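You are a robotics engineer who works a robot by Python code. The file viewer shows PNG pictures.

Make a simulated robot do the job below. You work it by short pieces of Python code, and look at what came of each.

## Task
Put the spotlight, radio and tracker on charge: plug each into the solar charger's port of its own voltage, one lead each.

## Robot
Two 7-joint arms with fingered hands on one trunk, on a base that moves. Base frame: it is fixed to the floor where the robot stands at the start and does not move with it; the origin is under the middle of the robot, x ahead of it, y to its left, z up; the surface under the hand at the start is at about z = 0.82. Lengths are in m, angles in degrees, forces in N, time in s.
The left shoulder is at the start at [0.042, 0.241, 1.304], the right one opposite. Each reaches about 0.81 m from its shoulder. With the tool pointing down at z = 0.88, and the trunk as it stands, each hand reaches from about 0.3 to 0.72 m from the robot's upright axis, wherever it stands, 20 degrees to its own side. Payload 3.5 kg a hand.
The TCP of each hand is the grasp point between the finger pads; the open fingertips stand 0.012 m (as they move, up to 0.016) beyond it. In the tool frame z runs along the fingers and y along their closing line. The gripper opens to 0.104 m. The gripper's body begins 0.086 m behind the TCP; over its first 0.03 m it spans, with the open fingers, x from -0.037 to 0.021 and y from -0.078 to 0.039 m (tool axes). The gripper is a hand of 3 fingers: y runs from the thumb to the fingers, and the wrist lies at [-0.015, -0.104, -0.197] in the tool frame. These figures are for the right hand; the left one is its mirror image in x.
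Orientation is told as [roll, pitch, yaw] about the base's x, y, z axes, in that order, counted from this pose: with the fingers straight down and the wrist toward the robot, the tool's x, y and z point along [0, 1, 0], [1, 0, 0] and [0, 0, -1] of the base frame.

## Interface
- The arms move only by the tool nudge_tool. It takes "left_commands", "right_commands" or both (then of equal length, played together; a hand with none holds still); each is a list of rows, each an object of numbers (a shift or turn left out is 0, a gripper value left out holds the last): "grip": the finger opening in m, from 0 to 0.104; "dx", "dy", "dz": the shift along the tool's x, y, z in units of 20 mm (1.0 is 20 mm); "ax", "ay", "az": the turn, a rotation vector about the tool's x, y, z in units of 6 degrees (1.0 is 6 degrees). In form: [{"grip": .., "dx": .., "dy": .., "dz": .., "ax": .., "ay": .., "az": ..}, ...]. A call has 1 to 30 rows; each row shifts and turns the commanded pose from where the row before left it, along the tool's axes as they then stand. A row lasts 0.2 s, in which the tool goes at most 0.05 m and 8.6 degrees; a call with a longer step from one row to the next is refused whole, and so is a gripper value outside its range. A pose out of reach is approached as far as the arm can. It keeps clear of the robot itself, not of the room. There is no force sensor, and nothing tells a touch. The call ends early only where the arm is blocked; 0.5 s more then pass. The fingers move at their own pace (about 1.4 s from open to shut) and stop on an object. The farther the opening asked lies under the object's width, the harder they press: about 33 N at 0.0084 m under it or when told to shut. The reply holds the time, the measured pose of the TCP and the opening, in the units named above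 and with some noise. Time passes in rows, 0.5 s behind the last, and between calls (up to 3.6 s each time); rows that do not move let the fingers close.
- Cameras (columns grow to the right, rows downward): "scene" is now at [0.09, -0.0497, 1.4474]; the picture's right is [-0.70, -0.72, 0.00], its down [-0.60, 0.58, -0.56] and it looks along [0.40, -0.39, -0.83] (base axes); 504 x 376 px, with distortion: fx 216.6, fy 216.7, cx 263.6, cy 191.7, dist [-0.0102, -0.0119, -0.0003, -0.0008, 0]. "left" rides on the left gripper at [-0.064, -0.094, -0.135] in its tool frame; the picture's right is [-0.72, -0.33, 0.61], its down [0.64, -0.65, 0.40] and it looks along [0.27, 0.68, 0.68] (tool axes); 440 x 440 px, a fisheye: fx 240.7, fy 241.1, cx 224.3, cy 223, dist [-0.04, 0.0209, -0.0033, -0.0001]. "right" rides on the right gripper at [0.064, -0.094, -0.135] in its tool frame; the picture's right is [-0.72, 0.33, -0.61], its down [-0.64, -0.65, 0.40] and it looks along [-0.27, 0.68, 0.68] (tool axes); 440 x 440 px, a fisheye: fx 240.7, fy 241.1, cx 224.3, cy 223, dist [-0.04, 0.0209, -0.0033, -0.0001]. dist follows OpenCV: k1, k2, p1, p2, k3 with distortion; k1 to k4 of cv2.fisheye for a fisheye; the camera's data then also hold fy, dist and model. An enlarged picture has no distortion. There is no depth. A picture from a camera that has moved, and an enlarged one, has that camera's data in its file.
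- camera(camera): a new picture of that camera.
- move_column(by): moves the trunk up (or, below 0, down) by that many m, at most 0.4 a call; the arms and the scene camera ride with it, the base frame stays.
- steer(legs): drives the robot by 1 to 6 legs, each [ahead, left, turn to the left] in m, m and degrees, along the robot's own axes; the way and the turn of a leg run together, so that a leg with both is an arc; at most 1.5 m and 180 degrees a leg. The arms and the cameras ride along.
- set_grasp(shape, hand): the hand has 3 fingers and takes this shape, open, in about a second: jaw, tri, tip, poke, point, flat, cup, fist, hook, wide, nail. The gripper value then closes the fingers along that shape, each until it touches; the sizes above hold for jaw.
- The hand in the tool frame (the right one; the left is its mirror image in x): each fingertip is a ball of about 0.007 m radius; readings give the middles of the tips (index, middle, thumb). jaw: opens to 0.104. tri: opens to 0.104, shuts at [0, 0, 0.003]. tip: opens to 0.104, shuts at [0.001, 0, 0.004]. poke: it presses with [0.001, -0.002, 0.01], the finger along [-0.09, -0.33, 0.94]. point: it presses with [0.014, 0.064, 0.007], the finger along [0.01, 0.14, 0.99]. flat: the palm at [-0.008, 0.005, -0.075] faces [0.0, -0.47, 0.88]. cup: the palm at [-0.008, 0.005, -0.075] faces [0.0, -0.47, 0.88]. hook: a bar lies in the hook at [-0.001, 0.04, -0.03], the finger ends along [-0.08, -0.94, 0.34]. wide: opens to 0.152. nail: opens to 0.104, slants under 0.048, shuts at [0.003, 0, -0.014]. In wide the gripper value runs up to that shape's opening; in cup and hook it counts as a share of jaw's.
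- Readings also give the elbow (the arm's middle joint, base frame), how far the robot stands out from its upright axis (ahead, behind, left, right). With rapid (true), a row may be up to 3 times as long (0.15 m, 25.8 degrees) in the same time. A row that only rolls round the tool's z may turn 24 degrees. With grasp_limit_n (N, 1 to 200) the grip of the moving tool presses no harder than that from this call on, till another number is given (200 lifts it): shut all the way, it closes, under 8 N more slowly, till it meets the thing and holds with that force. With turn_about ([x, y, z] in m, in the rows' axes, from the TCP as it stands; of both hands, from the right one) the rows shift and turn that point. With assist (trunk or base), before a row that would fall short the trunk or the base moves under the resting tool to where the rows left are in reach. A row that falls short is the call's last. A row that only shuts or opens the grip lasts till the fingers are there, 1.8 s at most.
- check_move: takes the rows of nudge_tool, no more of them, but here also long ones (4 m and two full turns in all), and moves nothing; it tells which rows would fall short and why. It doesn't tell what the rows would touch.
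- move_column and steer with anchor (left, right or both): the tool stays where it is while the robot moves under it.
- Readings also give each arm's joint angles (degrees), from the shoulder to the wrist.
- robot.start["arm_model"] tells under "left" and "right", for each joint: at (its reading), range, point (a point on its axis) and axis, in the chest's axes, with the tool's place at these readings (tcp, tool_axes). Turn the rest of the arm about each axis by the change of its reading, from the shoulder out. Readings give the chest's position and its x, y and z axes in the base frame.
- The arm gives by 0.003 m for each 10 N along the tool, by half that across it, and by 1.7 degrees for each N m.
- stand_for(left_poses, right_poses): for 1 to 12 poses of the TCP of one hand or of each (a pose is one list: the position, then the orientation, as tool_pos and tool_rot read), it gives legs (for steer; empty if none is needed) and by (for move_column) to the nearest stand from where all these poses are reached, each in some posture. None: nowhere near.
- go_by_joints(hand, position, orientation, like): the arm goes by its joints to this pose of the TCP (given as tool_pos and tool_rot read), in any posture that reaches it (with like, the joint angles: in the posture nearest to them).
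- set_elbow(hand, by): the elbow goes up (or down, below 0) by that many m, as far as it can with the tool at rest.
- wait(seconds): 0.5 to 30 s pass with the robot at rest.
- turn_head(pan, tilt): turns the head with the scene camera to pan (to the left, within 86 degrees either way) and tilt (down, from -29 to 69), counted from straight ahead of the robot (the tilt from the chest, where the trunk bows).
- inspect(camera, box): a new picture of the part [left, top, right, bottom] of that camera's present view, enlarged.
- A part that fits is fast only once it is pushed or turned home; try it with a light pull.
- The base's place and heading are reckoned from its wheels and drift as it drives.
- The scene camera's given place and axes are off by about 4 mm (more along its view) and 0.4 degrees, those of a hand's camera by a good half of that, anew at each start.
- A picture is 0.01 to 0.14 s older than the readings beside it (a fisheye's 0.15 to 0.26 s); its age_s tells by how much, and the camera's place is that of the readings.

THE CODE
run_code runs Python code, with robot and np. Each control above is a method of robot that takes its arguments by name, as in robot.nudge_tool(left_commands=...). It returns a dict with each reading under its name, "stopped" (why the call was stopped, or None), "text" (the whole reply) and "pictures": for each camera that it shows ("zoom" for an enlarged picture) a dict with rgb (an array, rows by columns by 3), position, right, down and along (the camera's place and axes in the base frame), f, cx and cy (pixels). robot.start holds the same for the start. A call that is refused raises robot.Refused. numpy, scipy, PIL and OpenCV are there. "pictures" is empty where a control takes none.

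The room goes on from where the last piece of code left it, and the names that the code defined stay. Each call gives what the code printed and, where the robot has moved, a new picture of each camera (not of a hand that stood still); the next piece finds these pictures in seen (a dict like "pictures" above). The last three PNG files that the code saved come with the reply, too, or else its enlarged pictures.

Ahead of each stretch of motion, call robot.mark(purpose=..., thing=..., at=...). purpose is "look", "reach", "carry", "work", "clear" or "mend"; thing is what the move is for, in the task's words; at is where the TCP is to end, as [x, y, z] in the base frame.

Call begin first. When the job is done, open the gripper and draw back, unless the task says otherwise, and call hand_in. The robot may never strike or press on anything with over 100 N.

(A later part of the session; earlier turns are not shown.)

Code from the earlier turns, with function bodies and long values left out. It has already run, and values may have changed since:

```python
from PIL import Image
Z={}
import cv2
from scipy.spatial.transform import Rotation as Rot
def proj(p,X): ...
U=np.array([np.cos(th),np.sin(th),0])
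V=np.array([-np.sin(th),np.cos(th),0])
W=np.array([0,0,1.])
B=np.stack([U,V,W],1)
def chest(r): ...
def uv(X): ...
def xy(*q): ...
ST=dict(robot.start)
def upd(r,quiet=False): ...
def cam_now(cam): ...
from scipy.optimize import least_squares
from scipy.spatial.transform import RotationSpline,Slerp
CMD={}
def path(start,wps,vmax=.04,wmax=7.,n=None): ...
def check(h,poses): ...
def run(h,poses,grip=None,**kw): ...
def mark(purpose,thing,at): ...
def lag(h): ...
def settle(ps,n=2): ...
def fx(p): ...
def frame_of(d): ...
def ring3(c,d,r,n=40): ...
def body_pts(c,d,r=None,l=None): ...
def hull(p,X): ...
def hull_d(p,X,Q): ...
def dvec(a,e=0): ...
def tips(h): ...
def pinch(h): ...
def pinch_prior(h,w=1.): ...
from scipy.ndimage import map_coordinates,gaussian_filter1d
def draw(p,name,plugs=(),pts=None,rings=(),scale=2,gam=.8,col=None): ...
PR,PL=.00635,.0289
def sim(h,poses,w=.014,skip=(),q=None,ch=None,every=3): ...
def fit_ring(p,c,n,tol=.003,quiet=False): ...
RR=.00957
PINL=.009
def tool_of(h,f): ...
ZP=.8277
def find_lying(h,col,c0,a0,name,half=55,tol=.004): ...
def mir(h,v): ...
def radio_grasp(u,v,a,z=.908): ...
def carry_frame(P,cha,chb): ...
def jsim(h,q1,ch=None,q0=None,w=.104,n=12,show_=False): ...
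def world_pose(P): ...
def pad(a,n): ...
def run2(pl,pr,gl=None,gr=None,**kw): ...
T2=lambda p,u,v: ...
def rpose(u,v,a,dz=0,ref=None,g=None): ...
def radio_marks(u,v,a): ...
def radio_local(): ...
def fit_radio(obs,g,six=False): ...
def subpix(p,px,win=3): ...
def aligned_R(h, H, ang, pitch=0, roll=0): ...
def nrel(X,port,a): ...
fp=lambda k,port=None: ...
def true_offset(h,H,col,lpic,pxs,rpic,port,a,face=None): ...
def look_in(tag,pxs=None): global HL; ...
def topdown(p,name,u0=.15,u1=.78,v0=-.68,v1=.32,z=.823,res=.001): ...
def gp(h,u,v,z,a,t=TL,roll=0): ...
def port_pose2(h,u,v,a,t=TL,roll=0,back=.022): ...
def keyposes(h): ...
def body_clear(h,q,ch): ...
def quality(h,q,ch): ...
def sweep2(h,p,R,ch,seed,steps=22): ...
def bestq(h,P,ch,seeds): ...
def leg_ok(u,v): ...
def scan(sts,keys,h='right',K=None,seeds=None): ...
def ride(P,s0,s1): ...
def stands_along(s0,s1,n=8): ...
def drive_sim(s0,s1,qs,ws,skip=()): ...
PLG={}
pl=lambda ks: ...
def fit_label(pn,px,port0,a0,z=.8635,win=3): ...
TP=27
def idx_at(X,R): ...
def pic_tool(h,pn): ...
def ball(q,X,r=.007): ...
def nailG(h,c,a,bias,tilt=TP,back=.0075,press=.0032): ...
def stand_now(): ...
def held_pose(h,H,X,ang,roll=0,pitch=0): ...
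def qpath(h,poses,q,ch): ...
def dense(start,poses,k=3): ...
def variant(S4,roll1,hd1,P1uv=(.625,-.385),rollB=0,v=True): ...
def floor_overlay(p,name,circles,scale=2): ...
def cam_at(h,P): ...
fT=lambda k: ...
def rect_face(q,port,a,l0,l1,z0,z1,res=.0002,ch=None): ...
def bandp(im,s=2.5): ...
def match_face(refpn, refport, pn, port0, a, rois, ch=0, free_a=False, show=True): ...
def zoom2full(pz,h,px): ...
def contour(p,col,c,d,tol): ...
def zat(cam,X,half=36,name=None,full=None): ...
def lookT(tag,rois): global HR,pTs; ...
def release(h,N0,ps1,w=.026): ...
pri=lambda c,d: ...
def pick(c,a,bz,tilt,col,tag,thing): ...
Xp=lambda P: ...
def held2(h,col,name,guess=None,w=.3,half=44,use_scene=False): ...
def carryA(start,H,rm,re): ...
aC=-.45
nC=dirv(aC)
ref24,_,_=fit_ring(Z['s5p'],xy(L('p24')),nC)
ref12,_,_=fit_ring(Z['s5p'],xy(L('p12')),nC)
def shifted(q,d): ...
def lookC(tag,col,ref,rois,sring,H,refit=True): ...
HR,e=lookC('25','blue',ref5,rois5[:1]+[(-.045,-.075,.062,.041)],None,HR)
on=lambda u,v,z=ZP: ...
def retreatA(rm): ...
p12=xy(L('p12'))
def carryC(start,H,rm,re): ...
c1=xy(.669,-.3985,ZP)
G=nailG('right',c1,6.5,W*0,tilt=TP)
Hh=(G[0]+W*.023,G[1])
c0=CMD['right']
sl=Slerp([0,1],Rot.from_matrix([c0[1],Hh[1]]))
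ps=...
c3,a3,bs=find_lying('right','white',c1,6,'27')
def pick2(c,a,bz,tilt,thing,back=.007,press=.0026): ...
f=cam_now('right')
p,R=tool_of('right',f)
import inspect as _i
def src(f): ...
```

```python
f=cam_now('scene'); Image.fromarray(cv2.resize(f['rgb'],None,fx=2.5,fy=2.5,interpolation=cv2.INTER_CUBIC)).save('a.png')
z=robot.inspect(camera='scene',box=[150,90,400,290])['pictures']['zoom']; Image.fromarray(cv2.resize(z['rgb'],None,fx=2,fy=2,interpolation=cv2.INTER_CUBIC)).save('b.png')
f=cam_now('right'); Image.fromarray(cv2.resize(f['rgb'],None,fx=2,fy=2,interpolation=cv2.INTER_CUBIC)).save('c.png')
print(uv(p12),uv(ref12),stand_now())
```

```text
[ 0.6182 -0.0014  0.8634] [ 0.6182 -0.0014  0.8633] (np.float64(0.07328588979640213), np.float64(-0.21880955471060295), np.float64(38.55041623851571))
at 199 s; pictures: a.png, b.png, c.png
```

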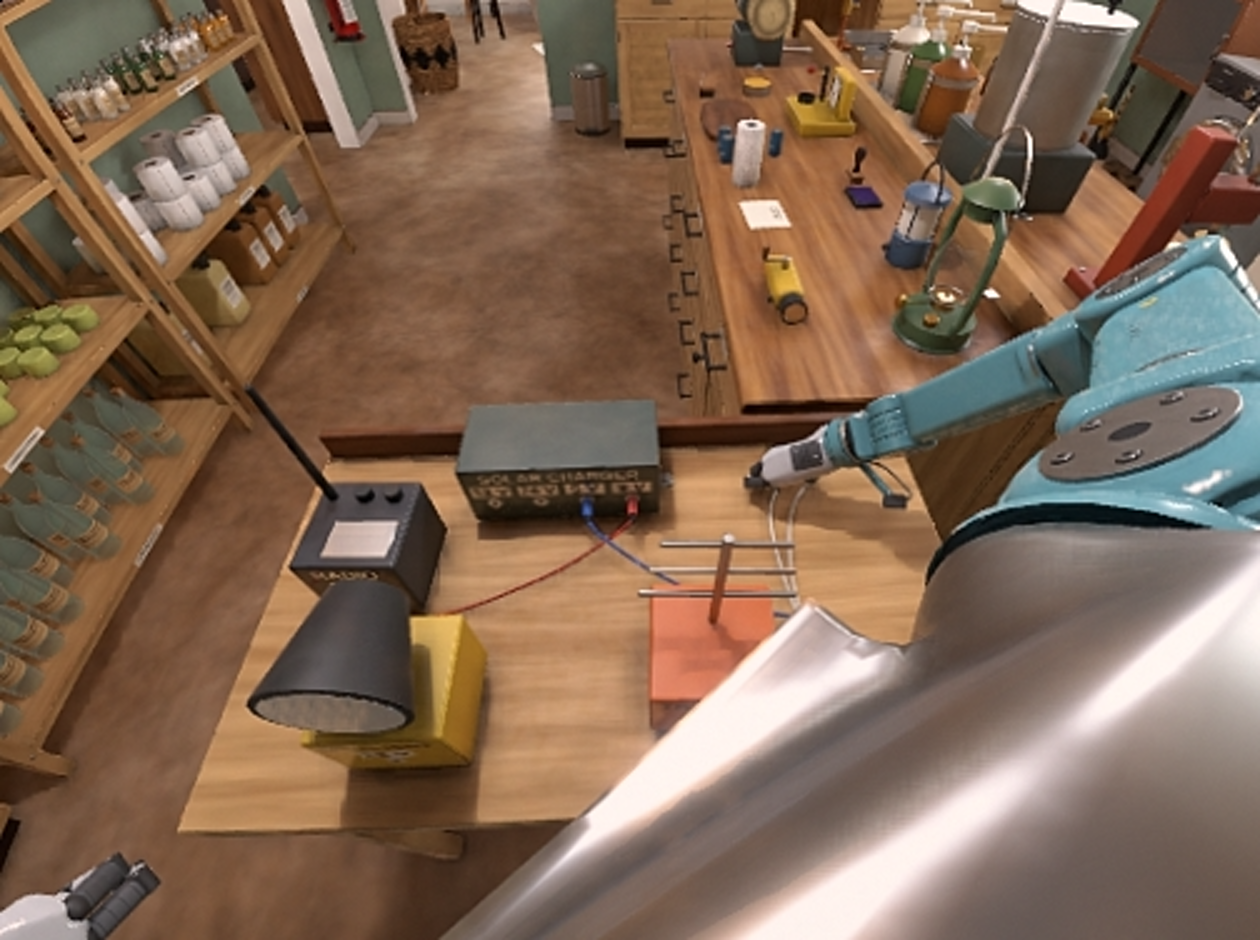

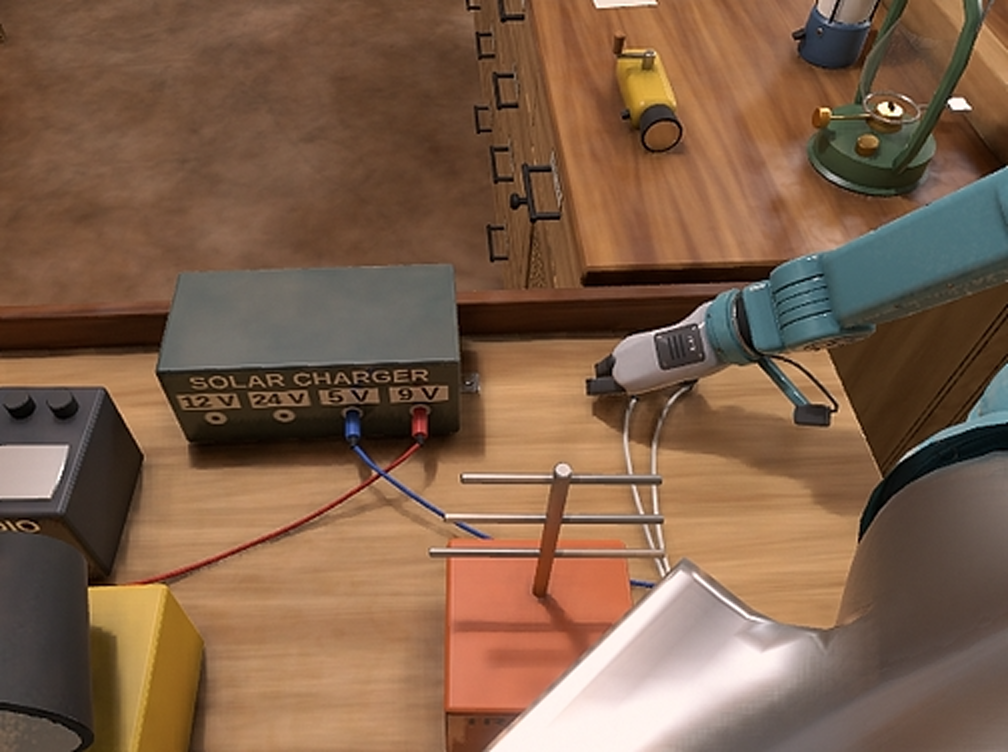

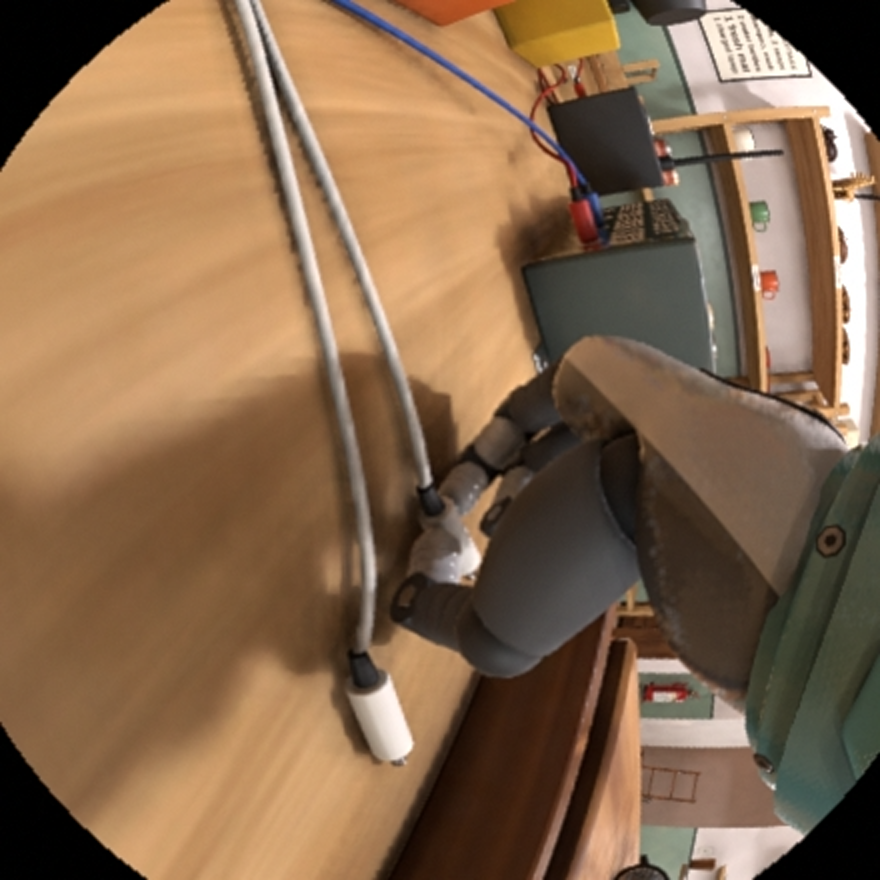

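```python
t_=np.radians(20); HW=(np.array([-.0035,-.0022,-.0103]),np.array([-np.cos(t_),-.02,np.sin(t_)])); HW=(HW[0],HW[1]/np.linalg.norm(HW[1]))
P0=CMD['right']; up=[(P0[0]+W*z,P0[1]) for z in (.006,.014,.022)]
for rm,re in ((16,12),(14,8),(16,4),(20,12)):
    ps=up+carryC(up[-1],HW,rm,re); print(rm,re,len(ps))
    sim('right',dense(P0,ps),every=9 if (rm,re)==(16,12) else 0,skip=('table',))
    Q=qpath('right',dense(P0,ps),np.array(ST['right_joint angles'],float),chest(ST)); print(Q[-1].round(0),np.abs(np.diff(Q,axis=0)).max(0).round(1))
```

```text
16 12 20
0 [ 0.672 -0.399  0.815] [ 39.  79. -94.  78.  28.  21.   2.] e 0.0 elb [ 0.47 -0.58  1.23] (0.0695, 'rail', 9) (0.1368, 'table', 0)
9 [ 0.669 -0.397  0.836] [ 43.  82. -96.  83.  23.  20.   6.] e 0.0 elb [ 0.47 -0.59  1.25] (0.0713, 'rail', 9) (0.1584, 'table', 0)
18 [ 0.626 -0.347  0.869] [  51.   85. -100.   92.    3.   24.   26.] e 0.0 elb [ 0.47 -0.59  1.27] (0.0761, 'charger', 2) (0.1796, 'yagi', 19)
27 [ 0.586 -0.272  0.887] [ 52.  82. -99. 100.   4.  21.  27.] e 0.0 elb [ 0.48 -0.58  1.26] (0.0338, 'charger', 6) (0.1514, 'yagi', 2)
36 [ 0.579 -0.186  0.893] [ 54.  73. -96. 103.   8.   9.  28.] e 0.0 elb [ 0.5  -0.55  1.23] (0.0242, 'charger', 9) (0.113, 'yagi', 3)
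45 [ 0.578 -0.099  0.895] [ 57.  61. -94. 101.  11.  -6.  31.] e 0.0 elb [ 0.52 -0.49  1.2 ] (0.0268, 'pl5', 9) (0.0912, 'yagi', 5)
54 [ 0.581 -0.016  0.875] [ 58.  44. -92.  92.  13. -20.  34.] e 0.0 elb [ 0.52 -0.41  1.17] (0.026, 'charger', 6) (0.0761, 'yagi', 6)
59 [0.587 0.003 0.855] [ 56.  39. -90.  85.  11. -21.  35.] e 0.0 elb [ 0.52 -0.39  1.15] (0.019, 'charger', 6) (0.0581, 'yagi', 14)
rows 60 worst hand (0.019, 'charger', 6, 59) arm (0.0581, 'yagi', 14, 59) err 0.0 margin 41
[ 56.  39. -90.  85.  11. -21.  35.] [1.4 2.  0.9 2.2 2.8 1.9 2.7]
14 8 20
rows 60 worst hand (0.0188, 'radio', 2, 59) arm (0.0762, 'yagi', 15, 59) err 0.0 margin 40
[  66.   37. -103.   85.   12.  -23.   43.] [1.4 2.2 0.9 2.3 3.1 2.  3. ]
16 4 20
rows 60 worst hand (0.0164, 'radio', 2, 59) arm (0.0763, 'yagi', 5, 59) err 0.0 margin 41
[  66.   36. -102.   84.   23.  -27.   33.] [1.6 2.5 1.3 2.4 2.8 2.5 2.7]
20 12 20
rows 60 worst hand (0.019, 'charger', 6, 59) arm (0.0432, 'yagi', 14, 59) err 0.0 margin 43
[ 49.  38. -79.  85.  19. -23.  20.] [1.2 2.1 1.1 2.2 2.5 2.5 2.5]
at 199 s; pictures: none, as the robot has not moved
```

```python
psW=up+carryC(up[-1],HW,15,10)
mark('carry','white lead plug to the 12 V port',psW[-1][0])
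r=run('right',settle(psW[:7],1))
print(ST['right_fingertips'])
Hn=held2('right','white','29',HW)
draw(fx(Z['r29p']),'c',gam=.7)
```

```text
right uvz [ 0.6152 -0.3305  0.8744] rot [-20.1, -7.6, 87.0] w 0.0089 q [ 51.9  84.5 -99.3  93.5  -2.3  24.3  31.1] elb [ 0.4736 -0.5895  1.2678] (0.1788, 'yagi', 19)
  lag uvz mm [-0.6  1.1 -0.5] deg [ 0.05  0.07 -0.03]
[[0.0029, 0.0105, -0.0135], [-0.0079, -0.0016, -0.0585], [0.0019, -0.0116, -0.0154]]
[(43, np.float64(15.8), np.float64(-3.7)), (43, np.float64(15.9), np.float64(-3.5)), (42, np.float64(15.8), np.float64(-3.7)), (42, np.float64(15.9), np.float64(-3.5)), (42, np.float64(15.8), np.float64(-3.8)), (42, np.float64(16.0), np.float64(-3.4))]
held: uvz [ 0.6173 -0.3306  0.8831] head 15.8 pitch -3.7 in tool [-0.0039 -0.0012 -0.0089] [-0.9163 -0.0298  0.3995]
at 201 s; pictures: scene, right, a.png, b.png, c.png
```

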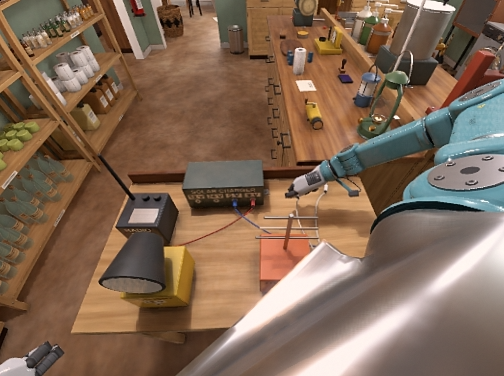

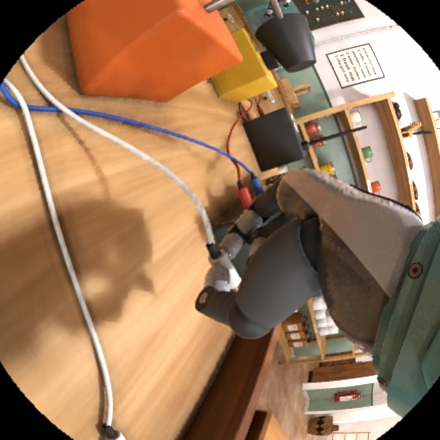

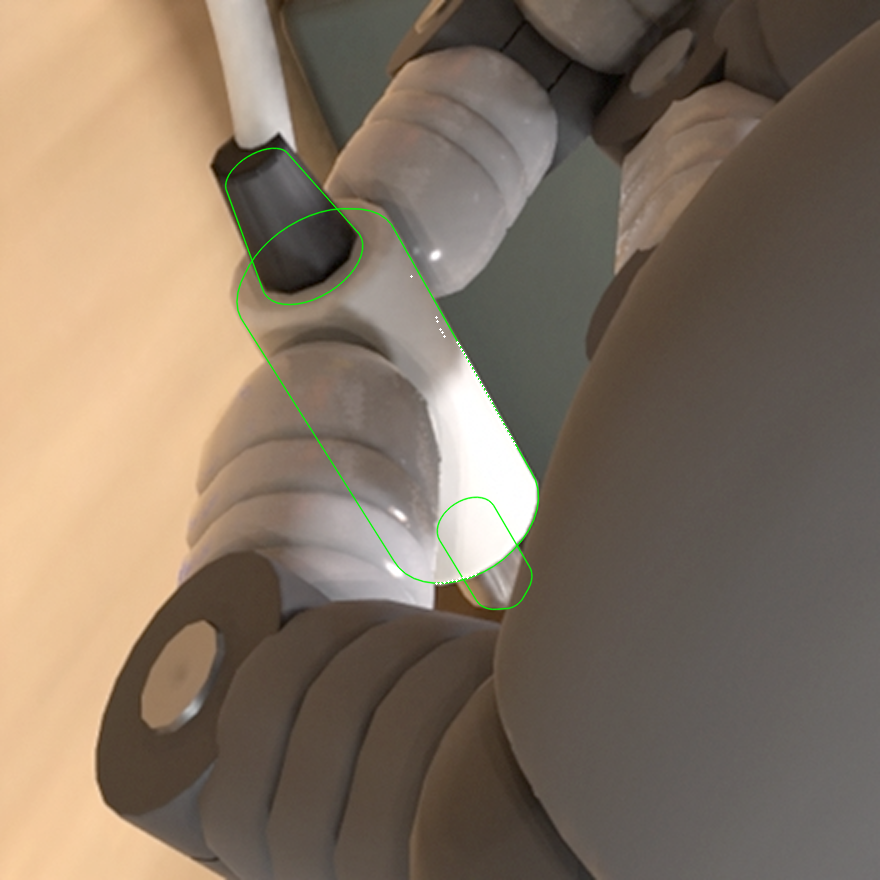

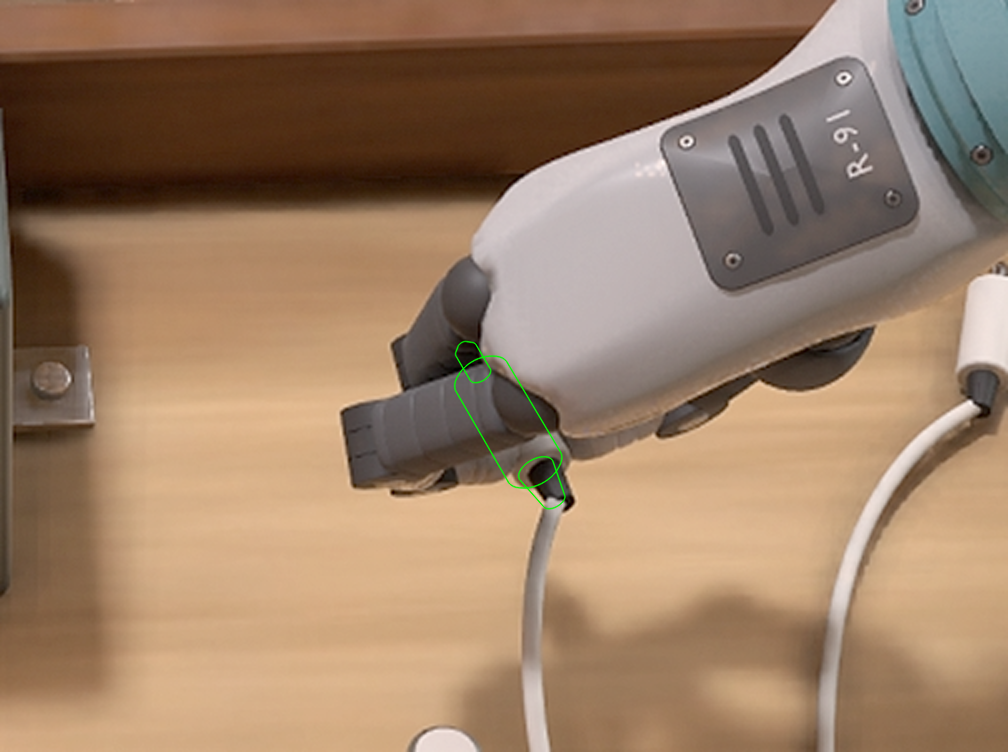

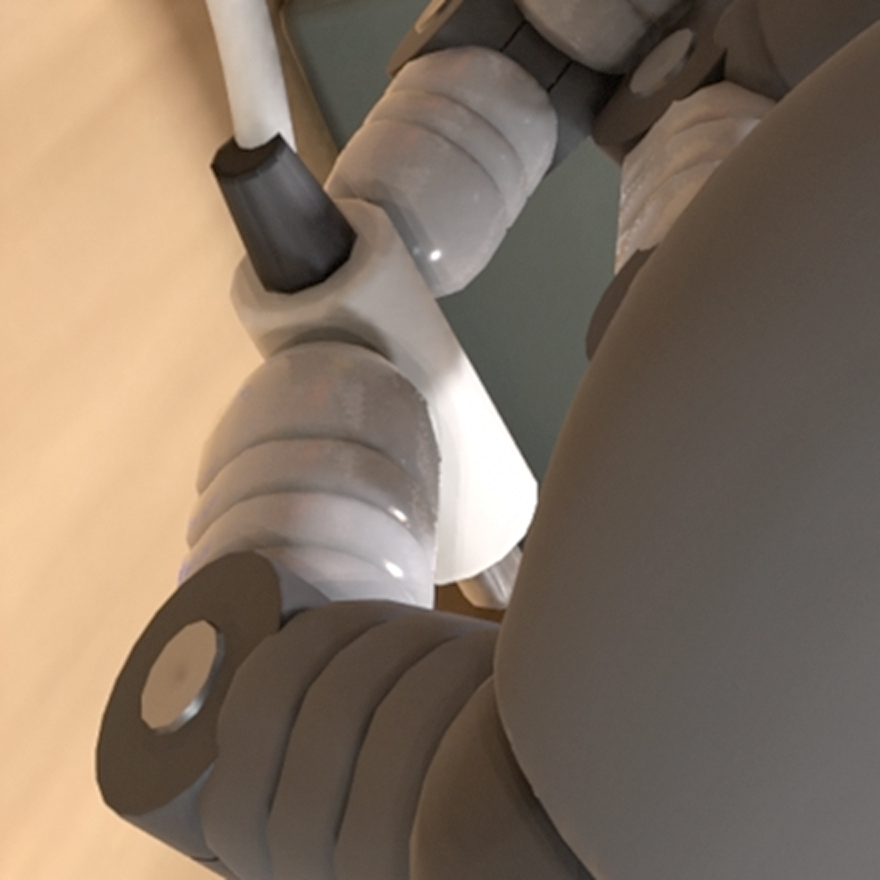

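```python
HW=(np.array([-.0036,-.0015,-.0094]),Hn[1])
def carryC2(start,H,rm,re):
    return path(start,[held_pose('right',H,xy(.603,-.24,.90),18,rm),held_pose('right',H,xy(.602,-.10,.905),10,rm),held_pose('right',H,p12-U*.014-V*.012+W*.02,2,re),held_pose('right',H,p12-U*.007+W*.001,aC,re)],vmax=.03)
ps=carryC2(CMD['right'],HW,15,10)
sim('right',dense(CMD['right'],ps),every=9,skip=('table',)); check('right',ps)
```

```text
0 [ 0.614 -0.329  0.876] [ 52.  85. -99.  94.  -2.  24.  31.] e 0.0 elb [ 0.47 -0.59  1.27] (0.0649, 'charger', 6) (0.1794, 'yagi', 19)
9 [ 0.584 -0.265  0.888] [ 48.  82. -95. 102.  10.  18.  18.] e 0.0 elb [ 0.48 -0.58  1.26] (0.0349, 'charger', 6) (0.1425, 'yagi', 2)
18 [ 0.579 -0.181  0.894] [ 47.  73. -88. 105.  17.   4.  15.] e 0.0 elb [ 0.49 -0.55  1.22] (0.0246, 'charger', 9) (0.103, 'yagi', 3)
27 [ 0.579 -0.096  0.895] [ 47.  60. -82. 103.  18. -12.  17.] e 0.0 elb [ 0.51 -0.5   1.18] (0.0265, 'pl5', 9) (0.0793, 'yagi', 5)
36 [ 0.582 -0.016  0.874] [ 49.  43. -79.  93.  16. -27.  19.] e 0.0 elb [ 0.51 -0.42  1.14] (0.0281, 'charger', 6) (0.0608, 'yagi', 15)
41 [0.588 0.002 0.855] [ 47.  37. -78.  86.  14. -28.  21.] e 0.0 elb [ 0.5  -0.39  1.13] (0.0203, 'charger', 6) (0.0383, 'yagi', 14)
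rows 42 worst hand (0.0203, 'charger', 6, 41) arm (0.0383, 'yagi', 14, 41) err 0.0 margin 39
check: every row is in reach
at 201 s; pictures: scene
```

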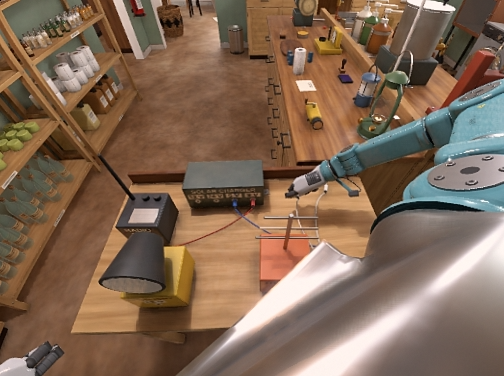

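```python
for rm,re in ((14,10),(13,10),(12,10),(11,10),(10,10),(13,7),(12,7),(11,7)):
    ps=carryC2(CMD['right'],HW,rm,re); print(rm,re,len(ps),end=' ')
    sim('right',dense(CMD['right'],ps),every=0,skip=('table',))
    Q=qpath('right',dense(CMD['right'],ps),np.array(ST['right_joint angles'],float),chest(ST)); print('   ',Q[-1].round(0),np.abs(np.diff(Q,axis=0)).max(0).round(1))
```

```text
14 10 14 rows 42 worst hand (0.0203, 'charger', 6, 41) arm (0.0435, 'yagi', 14, 41) err 0.0 margin 38
    [ 50.  37. -82.  86.  12. -27.  25.] [0.6 2.  0.9 2.2 1.6 2.  1.7]
13 10 14 rows 42 worst hand (0.0203, 'charger', 6, 41) arm (0.049, 'yagi', 14, 41) err 0.0 margin 38
    [ 52.  38. -85.  86.  10. -27.  30.] [0.6 2.  0.9 2.2 1.3 1.9 1.4]
12 10 14 rows 42 worst hand (0.0203, 'charger', 6, 41) arm (0.0547, 'yagi', 14, 41) err 0.0 margin 37
    [ 55.  38. -89.  86.   8. -26.  35.] [0.8 1.9 0.7 2.2 1.  1.8 1.1]
11 10 14 rows 42 worst hand (0.0203, 'charger', 6, 41) arm (0.0605, 'yagi', 15, 41) err 0.0 margin 37
    [ 58.  38. -93.  86.   6. -26.  40.] [1.1 1.9 0.7 2.2 0.6 1.8 1. ]
10 10 14 rows 42 worst hand (0.0203, 'charger', 6, 41) arm (0.0661, 'yagi', 15, 41) err 0.0 margin 36
    [ 60.  38. -98.  86.   3. -26.  45.] [1.4 1.9 1.1 2.2 0.6 1.8 1.4]
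13 7 14 rows 42 worst hand (0.0187, 'radio', 2, 41) arm (0.0547, 'yagi', 14, 41) err 0.0 margin 38
    [ 56.  37. -89.  86.  14. -29.  28.] [0.7 2.1 0.9 2.3 1.3 2.1 1.4]
12 7 14 rows 42 worst hand (0.0187, 'radio', 2, 41) arm (0.0609, 'yagi', 15, 41) err 0.0 margin 37
    [ 59.  37. -93.  86.  13. -29.  33.] [0.8 2.1 0.7 2.3 1.  2.  1.1]
11 7 14 rows 42 worst hand (0.0187, 'radio', 2, 41) arm (0.0669, 'yagi', 15, 41) err 0.0 margin 37
    [ 61.  37. -98.  86.  11. -28.  38.] [1.1 2.  0.6 2.3 0.7 1.9 1. ]
at 201 s; pictures: none, as the robot has not moved
```

```python
ps=carryC2(CMD['right'],HW,12,8)
mark('carry','white lead plug to the 12 V port',ps[-1][0])
r=run('right',settle(ps,2))
print(ST['right_fingertips'])
Hn=held2('right','white','30',HW)
Z['rf30']=zat('right',ref12-V*.03+W*.02,80,'rf30'); draw(fx(Z['rf30']),'c',rings=[(ref12,nC,RR),(ref24,nC,RR)],gam=.6)
```

```text
right uvz [0.5853 0.0011 0.8545] rot [-23.9, -8.0, 71.1] w 0.0082 q [ 57.   37.2 -91.8  86.3  10.2 -28.3  34.4] elb [ 0.5181 -0.376   1.1536] (0.0581, 'yagi', 14)
  lag uvz mm [-2.9 -0.5 -0.2] deg [ 0.21 -0.1  -0.04]
[[0.0029, 0.0105, -0.0135], [-0.0079, -0.0016, -0.0585], [0.0019, -0.0116, -0.0154]]
[(35, np.float64(0.5), np.float64(3.4)), (35, np.float64(0.5), np.float64(3.4)), (35, np.float64(0.5), np.float64(3.4)), (35, np.float64(0.5), np.float64(3.3)), (34, np.float64(0.5), np.float64(3.4)), (31, np.float64(0.3), np.float64(3.6))]
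held: uvz [ 0.5869 -0.0002  0.8639] head 0.5 pitch 3.4 in tool [-0.0045 -0.001  -0.0084] [-0.9375  0.0003  0.348 ]
at 204 s; pictures: scene, right, a.png, b.png, c.png
```

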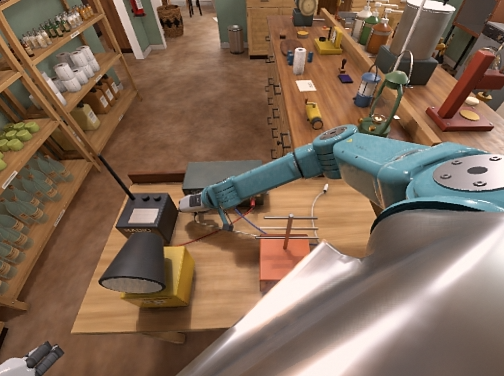

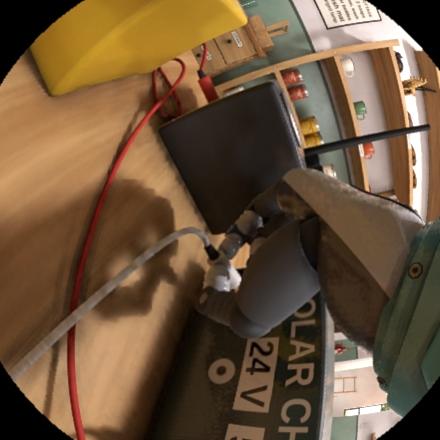

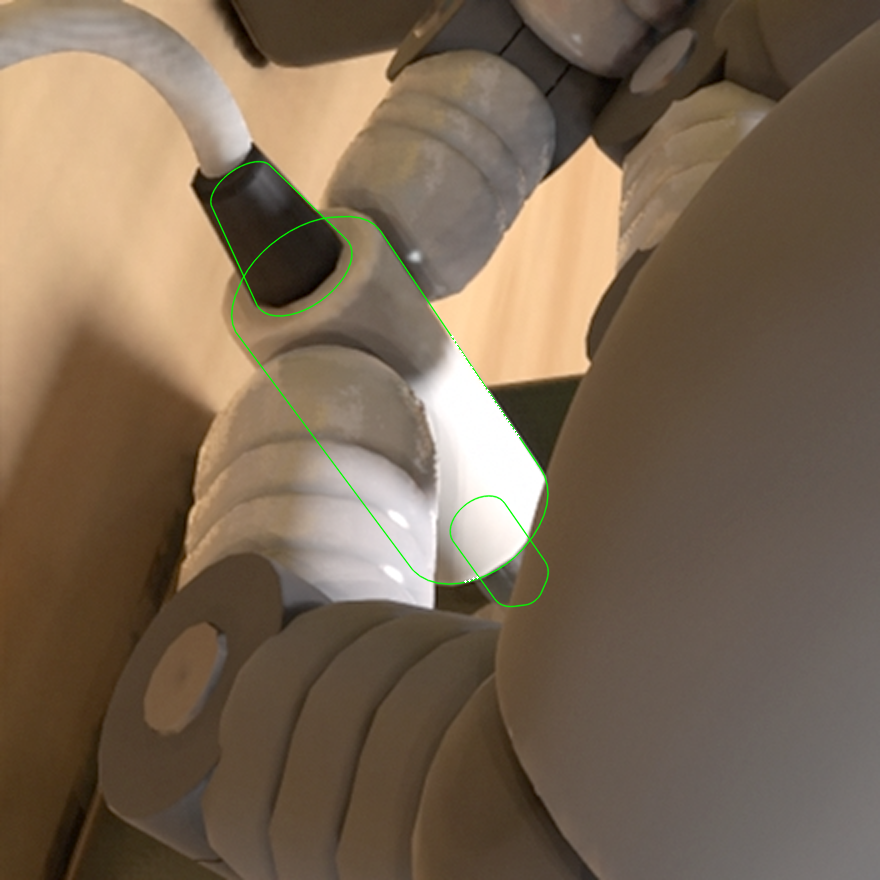

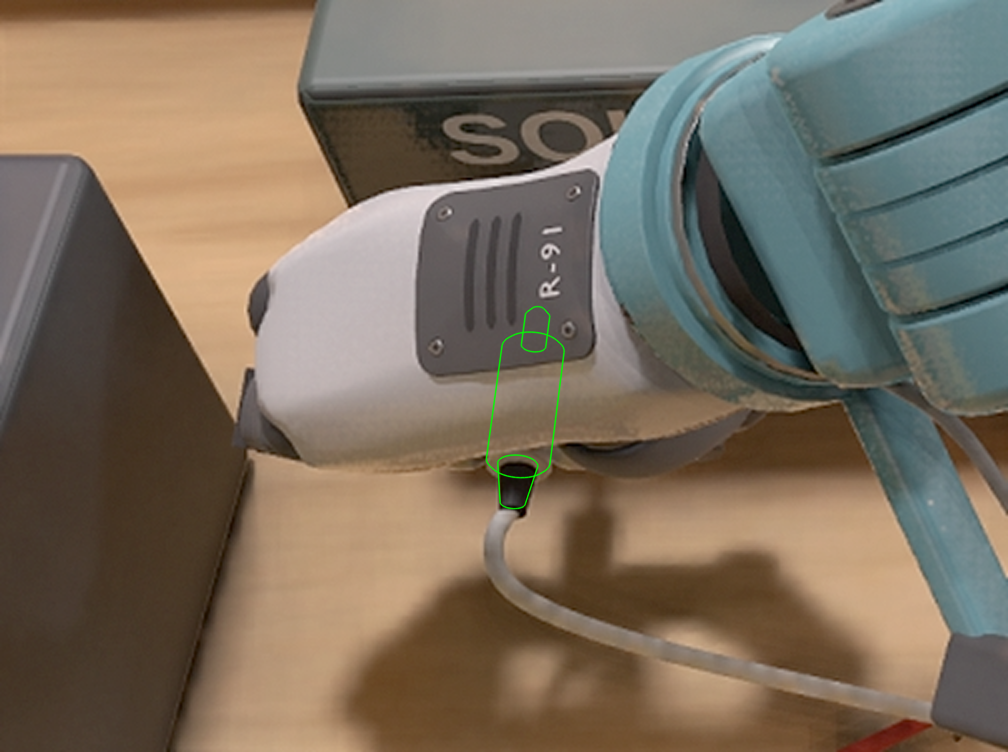

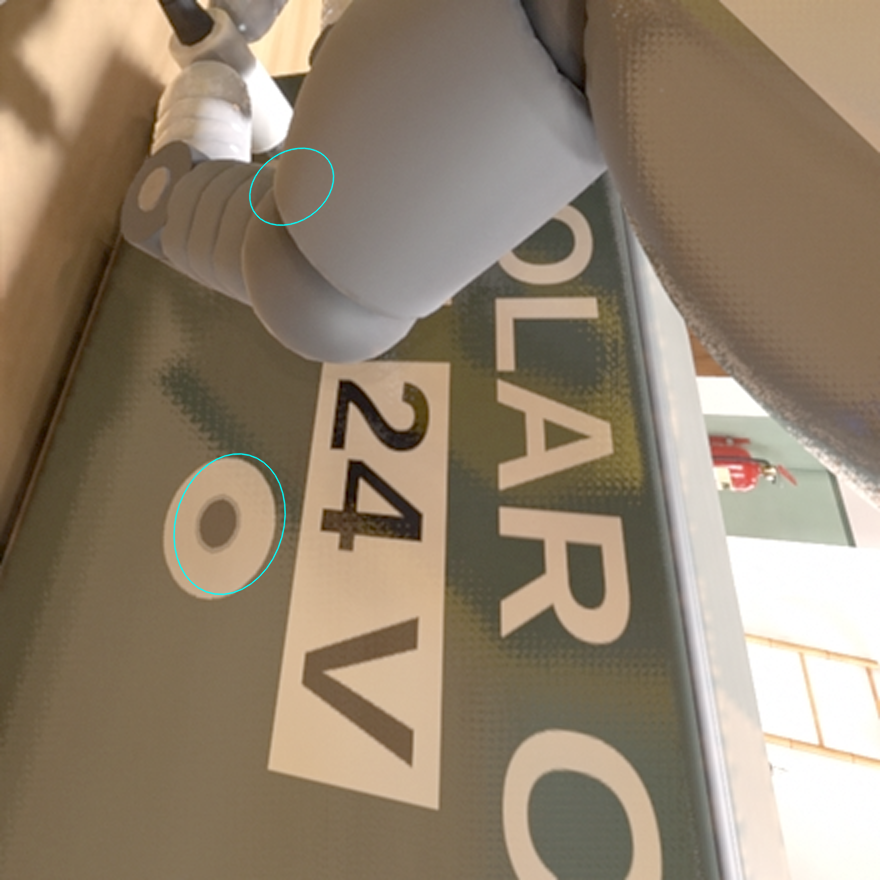

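```python
print(PR,PL,PINL,RR); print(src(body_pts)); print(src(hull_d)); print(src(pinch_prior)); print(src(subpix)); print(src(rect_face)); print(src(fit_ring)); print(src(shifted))
rois12=[(-.033,-.091,.039,.011),(-.030,-.075,.062,.041),(-.05,-.074,.009,-.011)]
ps12=match_face('s5p',ref12,'rf30',ref12,aC,rois12,ch=None)
c24,_,_=fit_ring(Z['rf30'],ref24+ps12-ref12,nC); print('ring24 vs lettering',nrel(c24,ref24+ps12-ref12,aC))
p,R=tool_of('right',Z['rf30']) if False else Z['rf30']['TOOL']; print('pic pose - cmd',((p-CMD['right'][0])@B*1000).round(1)); p,R=Z['r30p']['TOOL']; print('pic pose - cmd',((p-CMD['right'][0])@B*1000).round(1))
draw(fx(Z['r30p']),'a',gam=.6); draw(fx(Z['s30p']),'c',gam=.6)
```

```text
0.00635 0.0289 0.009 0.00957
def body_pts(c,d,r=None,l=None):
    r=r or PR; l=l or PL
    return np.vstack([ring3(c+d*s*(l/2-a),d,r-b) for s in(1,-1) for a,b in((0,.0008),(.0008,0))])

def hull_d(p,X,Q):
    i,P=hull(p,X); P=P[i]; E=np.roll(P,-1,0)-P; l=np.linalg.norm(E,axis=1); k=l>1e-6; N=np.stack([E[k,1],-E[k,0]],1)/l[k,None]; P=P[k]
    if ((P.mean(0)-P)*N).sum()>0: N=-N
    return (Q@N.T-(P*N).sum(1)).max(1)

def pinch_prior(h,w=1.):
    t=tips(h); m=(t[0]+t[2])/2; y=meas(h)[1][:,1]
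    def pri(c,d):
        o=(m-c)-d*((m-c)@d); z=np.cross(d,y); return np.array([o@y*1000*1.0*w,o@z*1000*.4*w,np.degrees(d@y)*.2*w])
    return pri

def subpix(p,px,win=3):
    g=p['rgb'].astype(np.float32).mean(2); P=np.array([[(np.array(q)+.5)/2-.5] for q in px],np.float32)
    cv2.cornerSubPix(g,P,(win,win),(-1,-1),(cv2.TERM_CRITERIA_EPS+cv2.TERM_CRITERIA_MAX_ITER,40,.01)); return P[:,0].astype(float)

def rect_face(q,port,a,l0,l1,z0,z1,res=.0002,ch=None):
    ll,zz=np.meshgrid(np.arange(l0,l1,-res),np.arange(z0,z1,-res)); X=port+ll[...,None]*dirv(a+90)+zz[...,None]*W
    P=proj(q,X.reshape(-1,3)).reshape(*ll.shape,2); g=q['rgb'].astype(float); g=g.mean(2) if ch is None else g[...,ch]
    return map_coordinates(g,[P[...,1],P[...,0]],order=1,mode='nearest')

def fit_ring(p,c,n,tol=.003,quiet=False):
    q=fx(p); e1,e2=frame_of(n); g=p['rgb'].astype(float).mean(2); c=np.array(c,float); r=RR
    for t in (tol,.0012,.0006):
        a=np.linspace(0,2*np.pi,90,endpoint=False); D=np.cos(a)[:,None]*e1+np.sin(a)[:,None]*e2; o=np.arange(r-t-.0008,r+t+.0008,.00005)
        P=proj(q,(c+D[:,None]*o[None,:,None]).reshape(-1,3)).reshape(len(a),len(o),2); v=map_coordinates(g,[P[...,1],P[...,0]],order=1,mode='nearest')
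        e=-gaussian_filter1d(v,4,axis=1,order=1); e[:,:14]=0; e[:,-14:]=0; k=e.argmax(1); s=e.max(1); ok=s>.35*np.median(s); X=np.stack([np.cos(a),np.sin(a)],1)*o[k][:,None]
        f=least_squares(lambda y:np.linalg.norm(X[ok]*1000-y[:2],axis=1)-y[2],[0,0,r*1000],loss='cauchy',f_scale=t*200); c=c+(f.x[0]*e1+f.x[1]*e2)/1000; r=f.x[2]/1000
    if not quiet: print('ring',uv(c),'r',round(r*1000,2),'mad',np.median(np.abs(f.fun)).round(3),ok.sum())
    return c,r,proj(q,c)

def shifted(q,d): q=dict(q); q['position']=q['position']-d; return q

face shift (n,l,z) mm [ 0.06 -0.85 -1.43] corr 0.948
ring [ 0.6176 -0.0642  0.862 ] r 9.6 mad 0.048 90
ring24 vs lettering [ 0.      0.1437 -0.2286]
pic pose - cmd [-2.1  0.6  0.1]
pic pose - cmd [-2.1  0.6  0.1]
at 204 s; pictures: b.png, a.png, c.png
```

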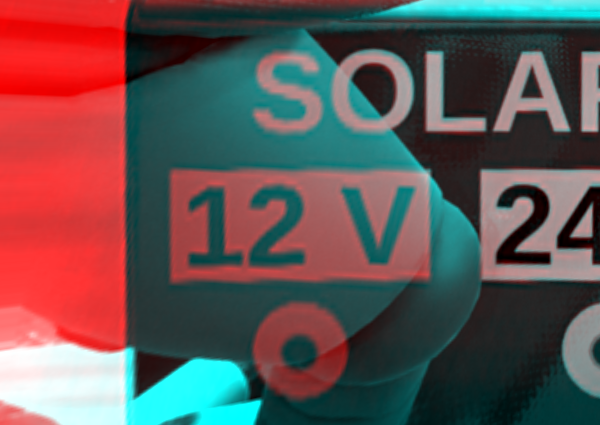

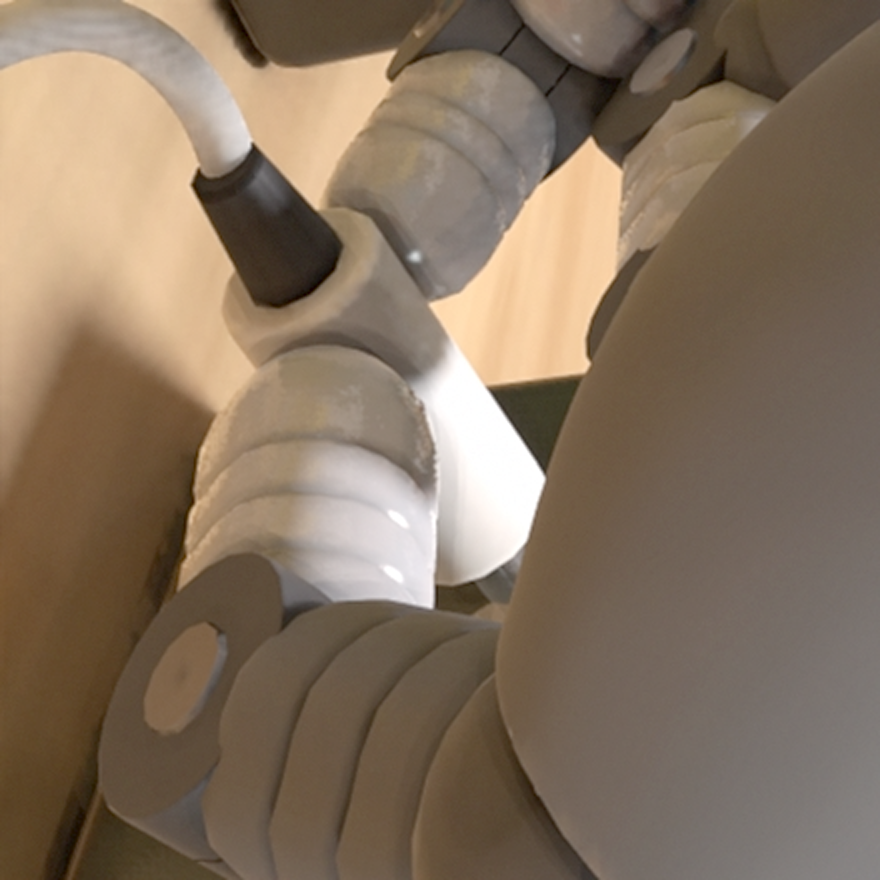

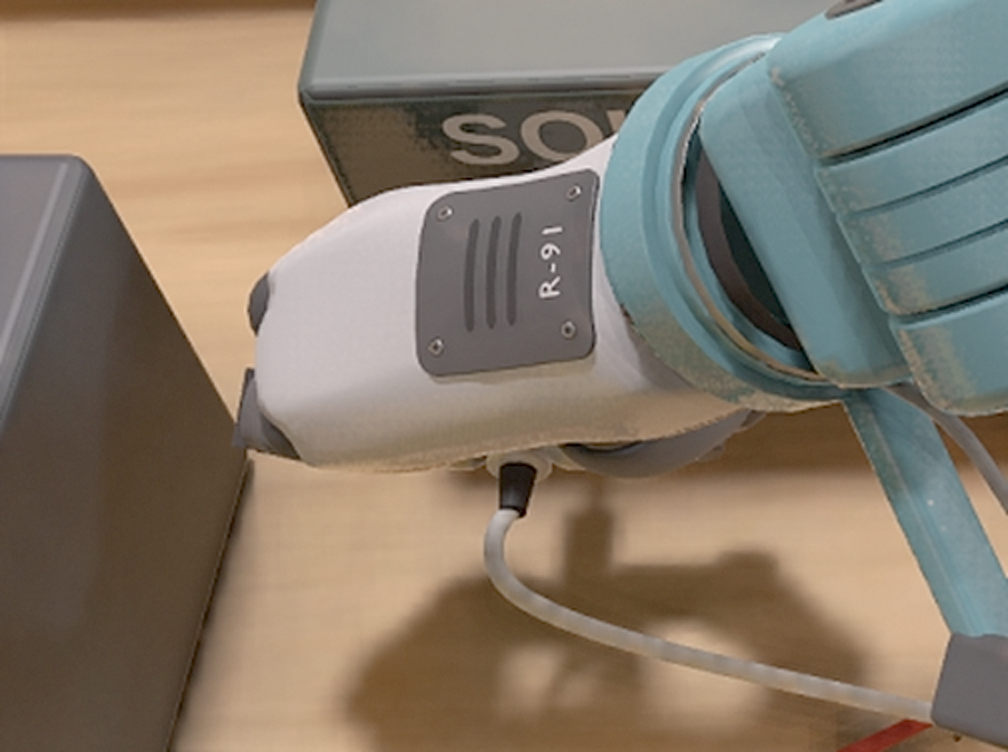

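```python
from scipy.ndimage import gaussian_filter
CONE=dict(r0=.0042,r1=.0029,l=.0100)
def cone_pts(c,d,K=None):
    K=K or CONE; return np.vstack([ring3(c-d*PL/2,d,K['r0']),ring3(c-d*(PL/2+K['l']),d,K['r1'])])
def sil(q,X,step=2.5):
    i,P=hull(q,X); P=P[i]; E=np.roll(P,-1,0)-P; l=np.linalg.norm(E,axis=1); s=np.r_[0,np.cumsum(l)]; t=np.arange(0,s[-1],step); k=np.clip(np.searchsorted(s,t,'right')-1,0,len(l)-1)
    S=P[k]+E[k]*((t-s[k])/np.maximum(l[k],1e-9))[:,None]; N=np.stack([E[k,1],-E[k,0]],1)/np.maximum(l[k],1e-9)[:,None]
    if ((P.mean(0)-S)*N).sum()>0: N=-N
    return S,N,P
def edge_at(q,S,N,tol,mode):
    o=np.arange(-tol-2,tol+2.01,.25); P=S[:,None]+N[:,None]*o[None,:,None]; im=255*(q['rgb']/255.)**.7
    v=np.stack([map_coordinates(im[...,k],[P[...,1],P[...,0]],order=1,mode='nearest') for k in range(3)],-1); g=gaussian_filter1d(v,3,axis=1,order=1)*4
    e=g.mean(2) if mode=='dark' else np.linalg.norm(g,axis=2); e=e*np.exp(-.5*(o/(1.5*tol))**2); e[:,:8]=0; e[:,-8:]=0; k=e.argmax(1); s=e.max(1); ok=(k>8)&(k<len(o)-9)&(s>3.5)
    return S+N*o[k][:,None],ok
inside=lambda poly,S,m=0:np.array([cv2.pointPolygonTest(np.asarray(poly,np.float32),(float(x),float(y)),True)>-m for x,y in S],bool)
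def gedges(q,c,d,tolm,occ,K=None):
    sc=np.linalg.norm(proj(q,c+q['right']*.001)-proj(q,c)); tol=max(1.2,tolm*1000*sc)
    Sb,Nb,Pb=sil(q,body_pts(c,d)); Sc,Nc,Pc=sil(q,cone_pts(c,d,K)); kb=~inside(Pc,Sb,tol+1); kc=np.ones(len(Sc),bool)
    tipc=proj(q,c-d*(PL/2+(K or CONE)['l'])); kc&=np.linalg.norm(Sc-tipc,axis=1)>sc*2.7
    for poly in occ: kb&=~inside(poly,Sb,1.5); kc&=~inside(poly,Sc,1.5)
    Qb,ob=edge_at(q,Sb[kb],Nb[kb],tol,'any') if kb.any() else (np.zeros((0,2)),np.zeros(0,bool)); Qc,oc=edge_at(q,Sc[kc],Nc[kc],tol,'dark') if kc.any() else (np.zeros((0,2)),np.zeros(0,bool))
    return Qb[ob],Qc[oc],sc
def gfit(qs,occs,c,d,pri=None,tols=(.0012,.0007,.0004),freeK=False,fixed=False):
    K=dict(CONE)
    for t in tols:
        E=[gedges(q,c,d,t,o,K) for q,o in zip(qs,occs)]; e1,e2=frame_of(d)
        def un(y):
            dd=d+np.radians(y[3]*2)*e1+np.radians(y[4]*2)*e2; KK=dict(K)
            if freeK: KK={k:K[k]+y[5+i]/1000 for i,k in enumerate(K)}
            return (c,d,KK) if fixed else (c+y[:3]/1000,dd/np.linalg.norm(dd),KK)
        def res(y):
            cc,dd,KK=un(y); r=[]
            for q,(Qb,Qc,sc) in zip(qs,E):
                if len(Qb): r.append((hull_d(q,body_pts(cc,dd),Qb)+.25)/sc)
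                if len(Qc): r.append(hull_d(q,cone_pts(cc,dd,KK),Qc)/sc)
            r=np.concatenate(r); k=t*1000/3; r=np.sign(r)*k*np.sqrt(np.log1p((r/k)**2)); return np.r_[r,pri(cc,dd) if pri else [],y*1e-3]
        n=8 if freeK else 5; s=least_squares(res,np.zeros(n),jac=lambda y:np.stack([(res(y+.02*e)-res(y-.02*e))/.04 for e in np.eye(n)],1)); c,d,K=un(s.x)
    return c,d,K,E,np.median(np.abs(s.fun))
def gdraw(q,name,c,d,E,rings=(),gam=.6,K=None):
    im=draw(q,None,rings=rings,gam=gam); T=lambda P:np.round(((np.atleast_2d(P)+.5)*2-.5)*16).astype(np.int32)
    for X in (body_pts(c,d),cone_pts(c,d,K),np.vstack([ring3(c+d*PL/2,d,.0025),ring3(c+d*(PL/2+.0075),d,.0025),ring3(c+d*(PL/2+.009),d,.0013)])):
        i,P=hull(q,X); cv2.polylines(im,[T(P[i])],True,(0,255,0),1,cv2.LINE_AA,4)
    for Q in E[:2]:
        for p_ in (T(Q)//16 if len(Q) else []): cv2.circle(im,(int(p_[0]),int(p_[1])),2,(255,0,0),-1)
    Image.fromarray(im).save(name+'.png')
h2=lambda P:(np.array(P,float)+.5)/2-.5
OCC=[h2([(180,590),(185,500),(200,440),(225,395),(255,365),(290,343),(340,341),(385,358),(420,395),(440,450),(440,600),(436,660),(180,660)]),h2([(880,0),(740,120),(650,240),(590,355),(548,470),(525,545),(500,620),(490,700),(880,880)])]
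print([k for k in Z if k.startswith('r') and k.endswith('p')])
q=fx(Z['r30p']); p,R=Z['r30p']['TOOL']; c0=p+R@Hn[0]; d0=R@Hn[1]
for pri in (None,pinch_prior('right',.3)):
  for fk_ in (False,True):
    c,d,K,E,m=gfit([q],[OCC],c0,d0,pri,freeK=fk_); print(((c-p)@R).round(4),(d@R).round(4),'head %.1f pitch %.1f'%(np.degrees(np.arctan2(d@V,d@U))-aC,np.degrees(np.arcsin(d[2]))),'tip',nrel(c+d*(PL/2+PINL),ps12,aC).round(2),{k:round(v*1000,2) for k,v in K.items()},round(m,3))
gdraw(q,'a',c,d,E[0],K=K)
```

```text
['r2top', 'r7p', 'r8p', 'r9p', 'r10p', 'r10bp', 'r11p', 'r12p', 'r13p', 'r14p', 'r15p', 'r17p', 'r19p', 'r20p', 'r20bp', 'r21p', 'r22p', 'r23p', 'r24p', 'r25p', 'r28p', 'r29p', 'r30p']
[-0.0058  0.0011 -0.0057] [-0.9589 -0.0574  0.2778] head -2.9 pitch 7.1 tip [-5.9   3.09  3.3 ] {'r0': 4.2, 'r1': 2.9, 'l': 10.0} 0.06
[-0.0021 -0.0038 -0.012 ] [-0.9362  0.0055  0.3514] head 1.3 pitch 3.2 tip [-11.58  -0.77   5.26] {'r0': np.float64(3.75), 'r1': np.float64(2.59), 'l': np.float64(9.9)} 0.035
[-0.0041 -0.001  -0.0085] [-0.95   -0.0365  0.3102] head -1.5 pitch 5.3 tip [-8.44  1.24  4.16] {'r0': 4.2, 'r1': 2.9, 'l': 10.0} 0.062
[-0.0027 -0.0029 -0.0109] [-0.9407 -0.0046  0.3392] head 0.6 pitch 3.9 tip [-10.6   -0.08   4.9 ] {'r0': np.float64(3.82), 'r1': np.float64(2.61), 'l': np.float64(10.0)} 0.031
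at 204 s; pictures: a.png
```

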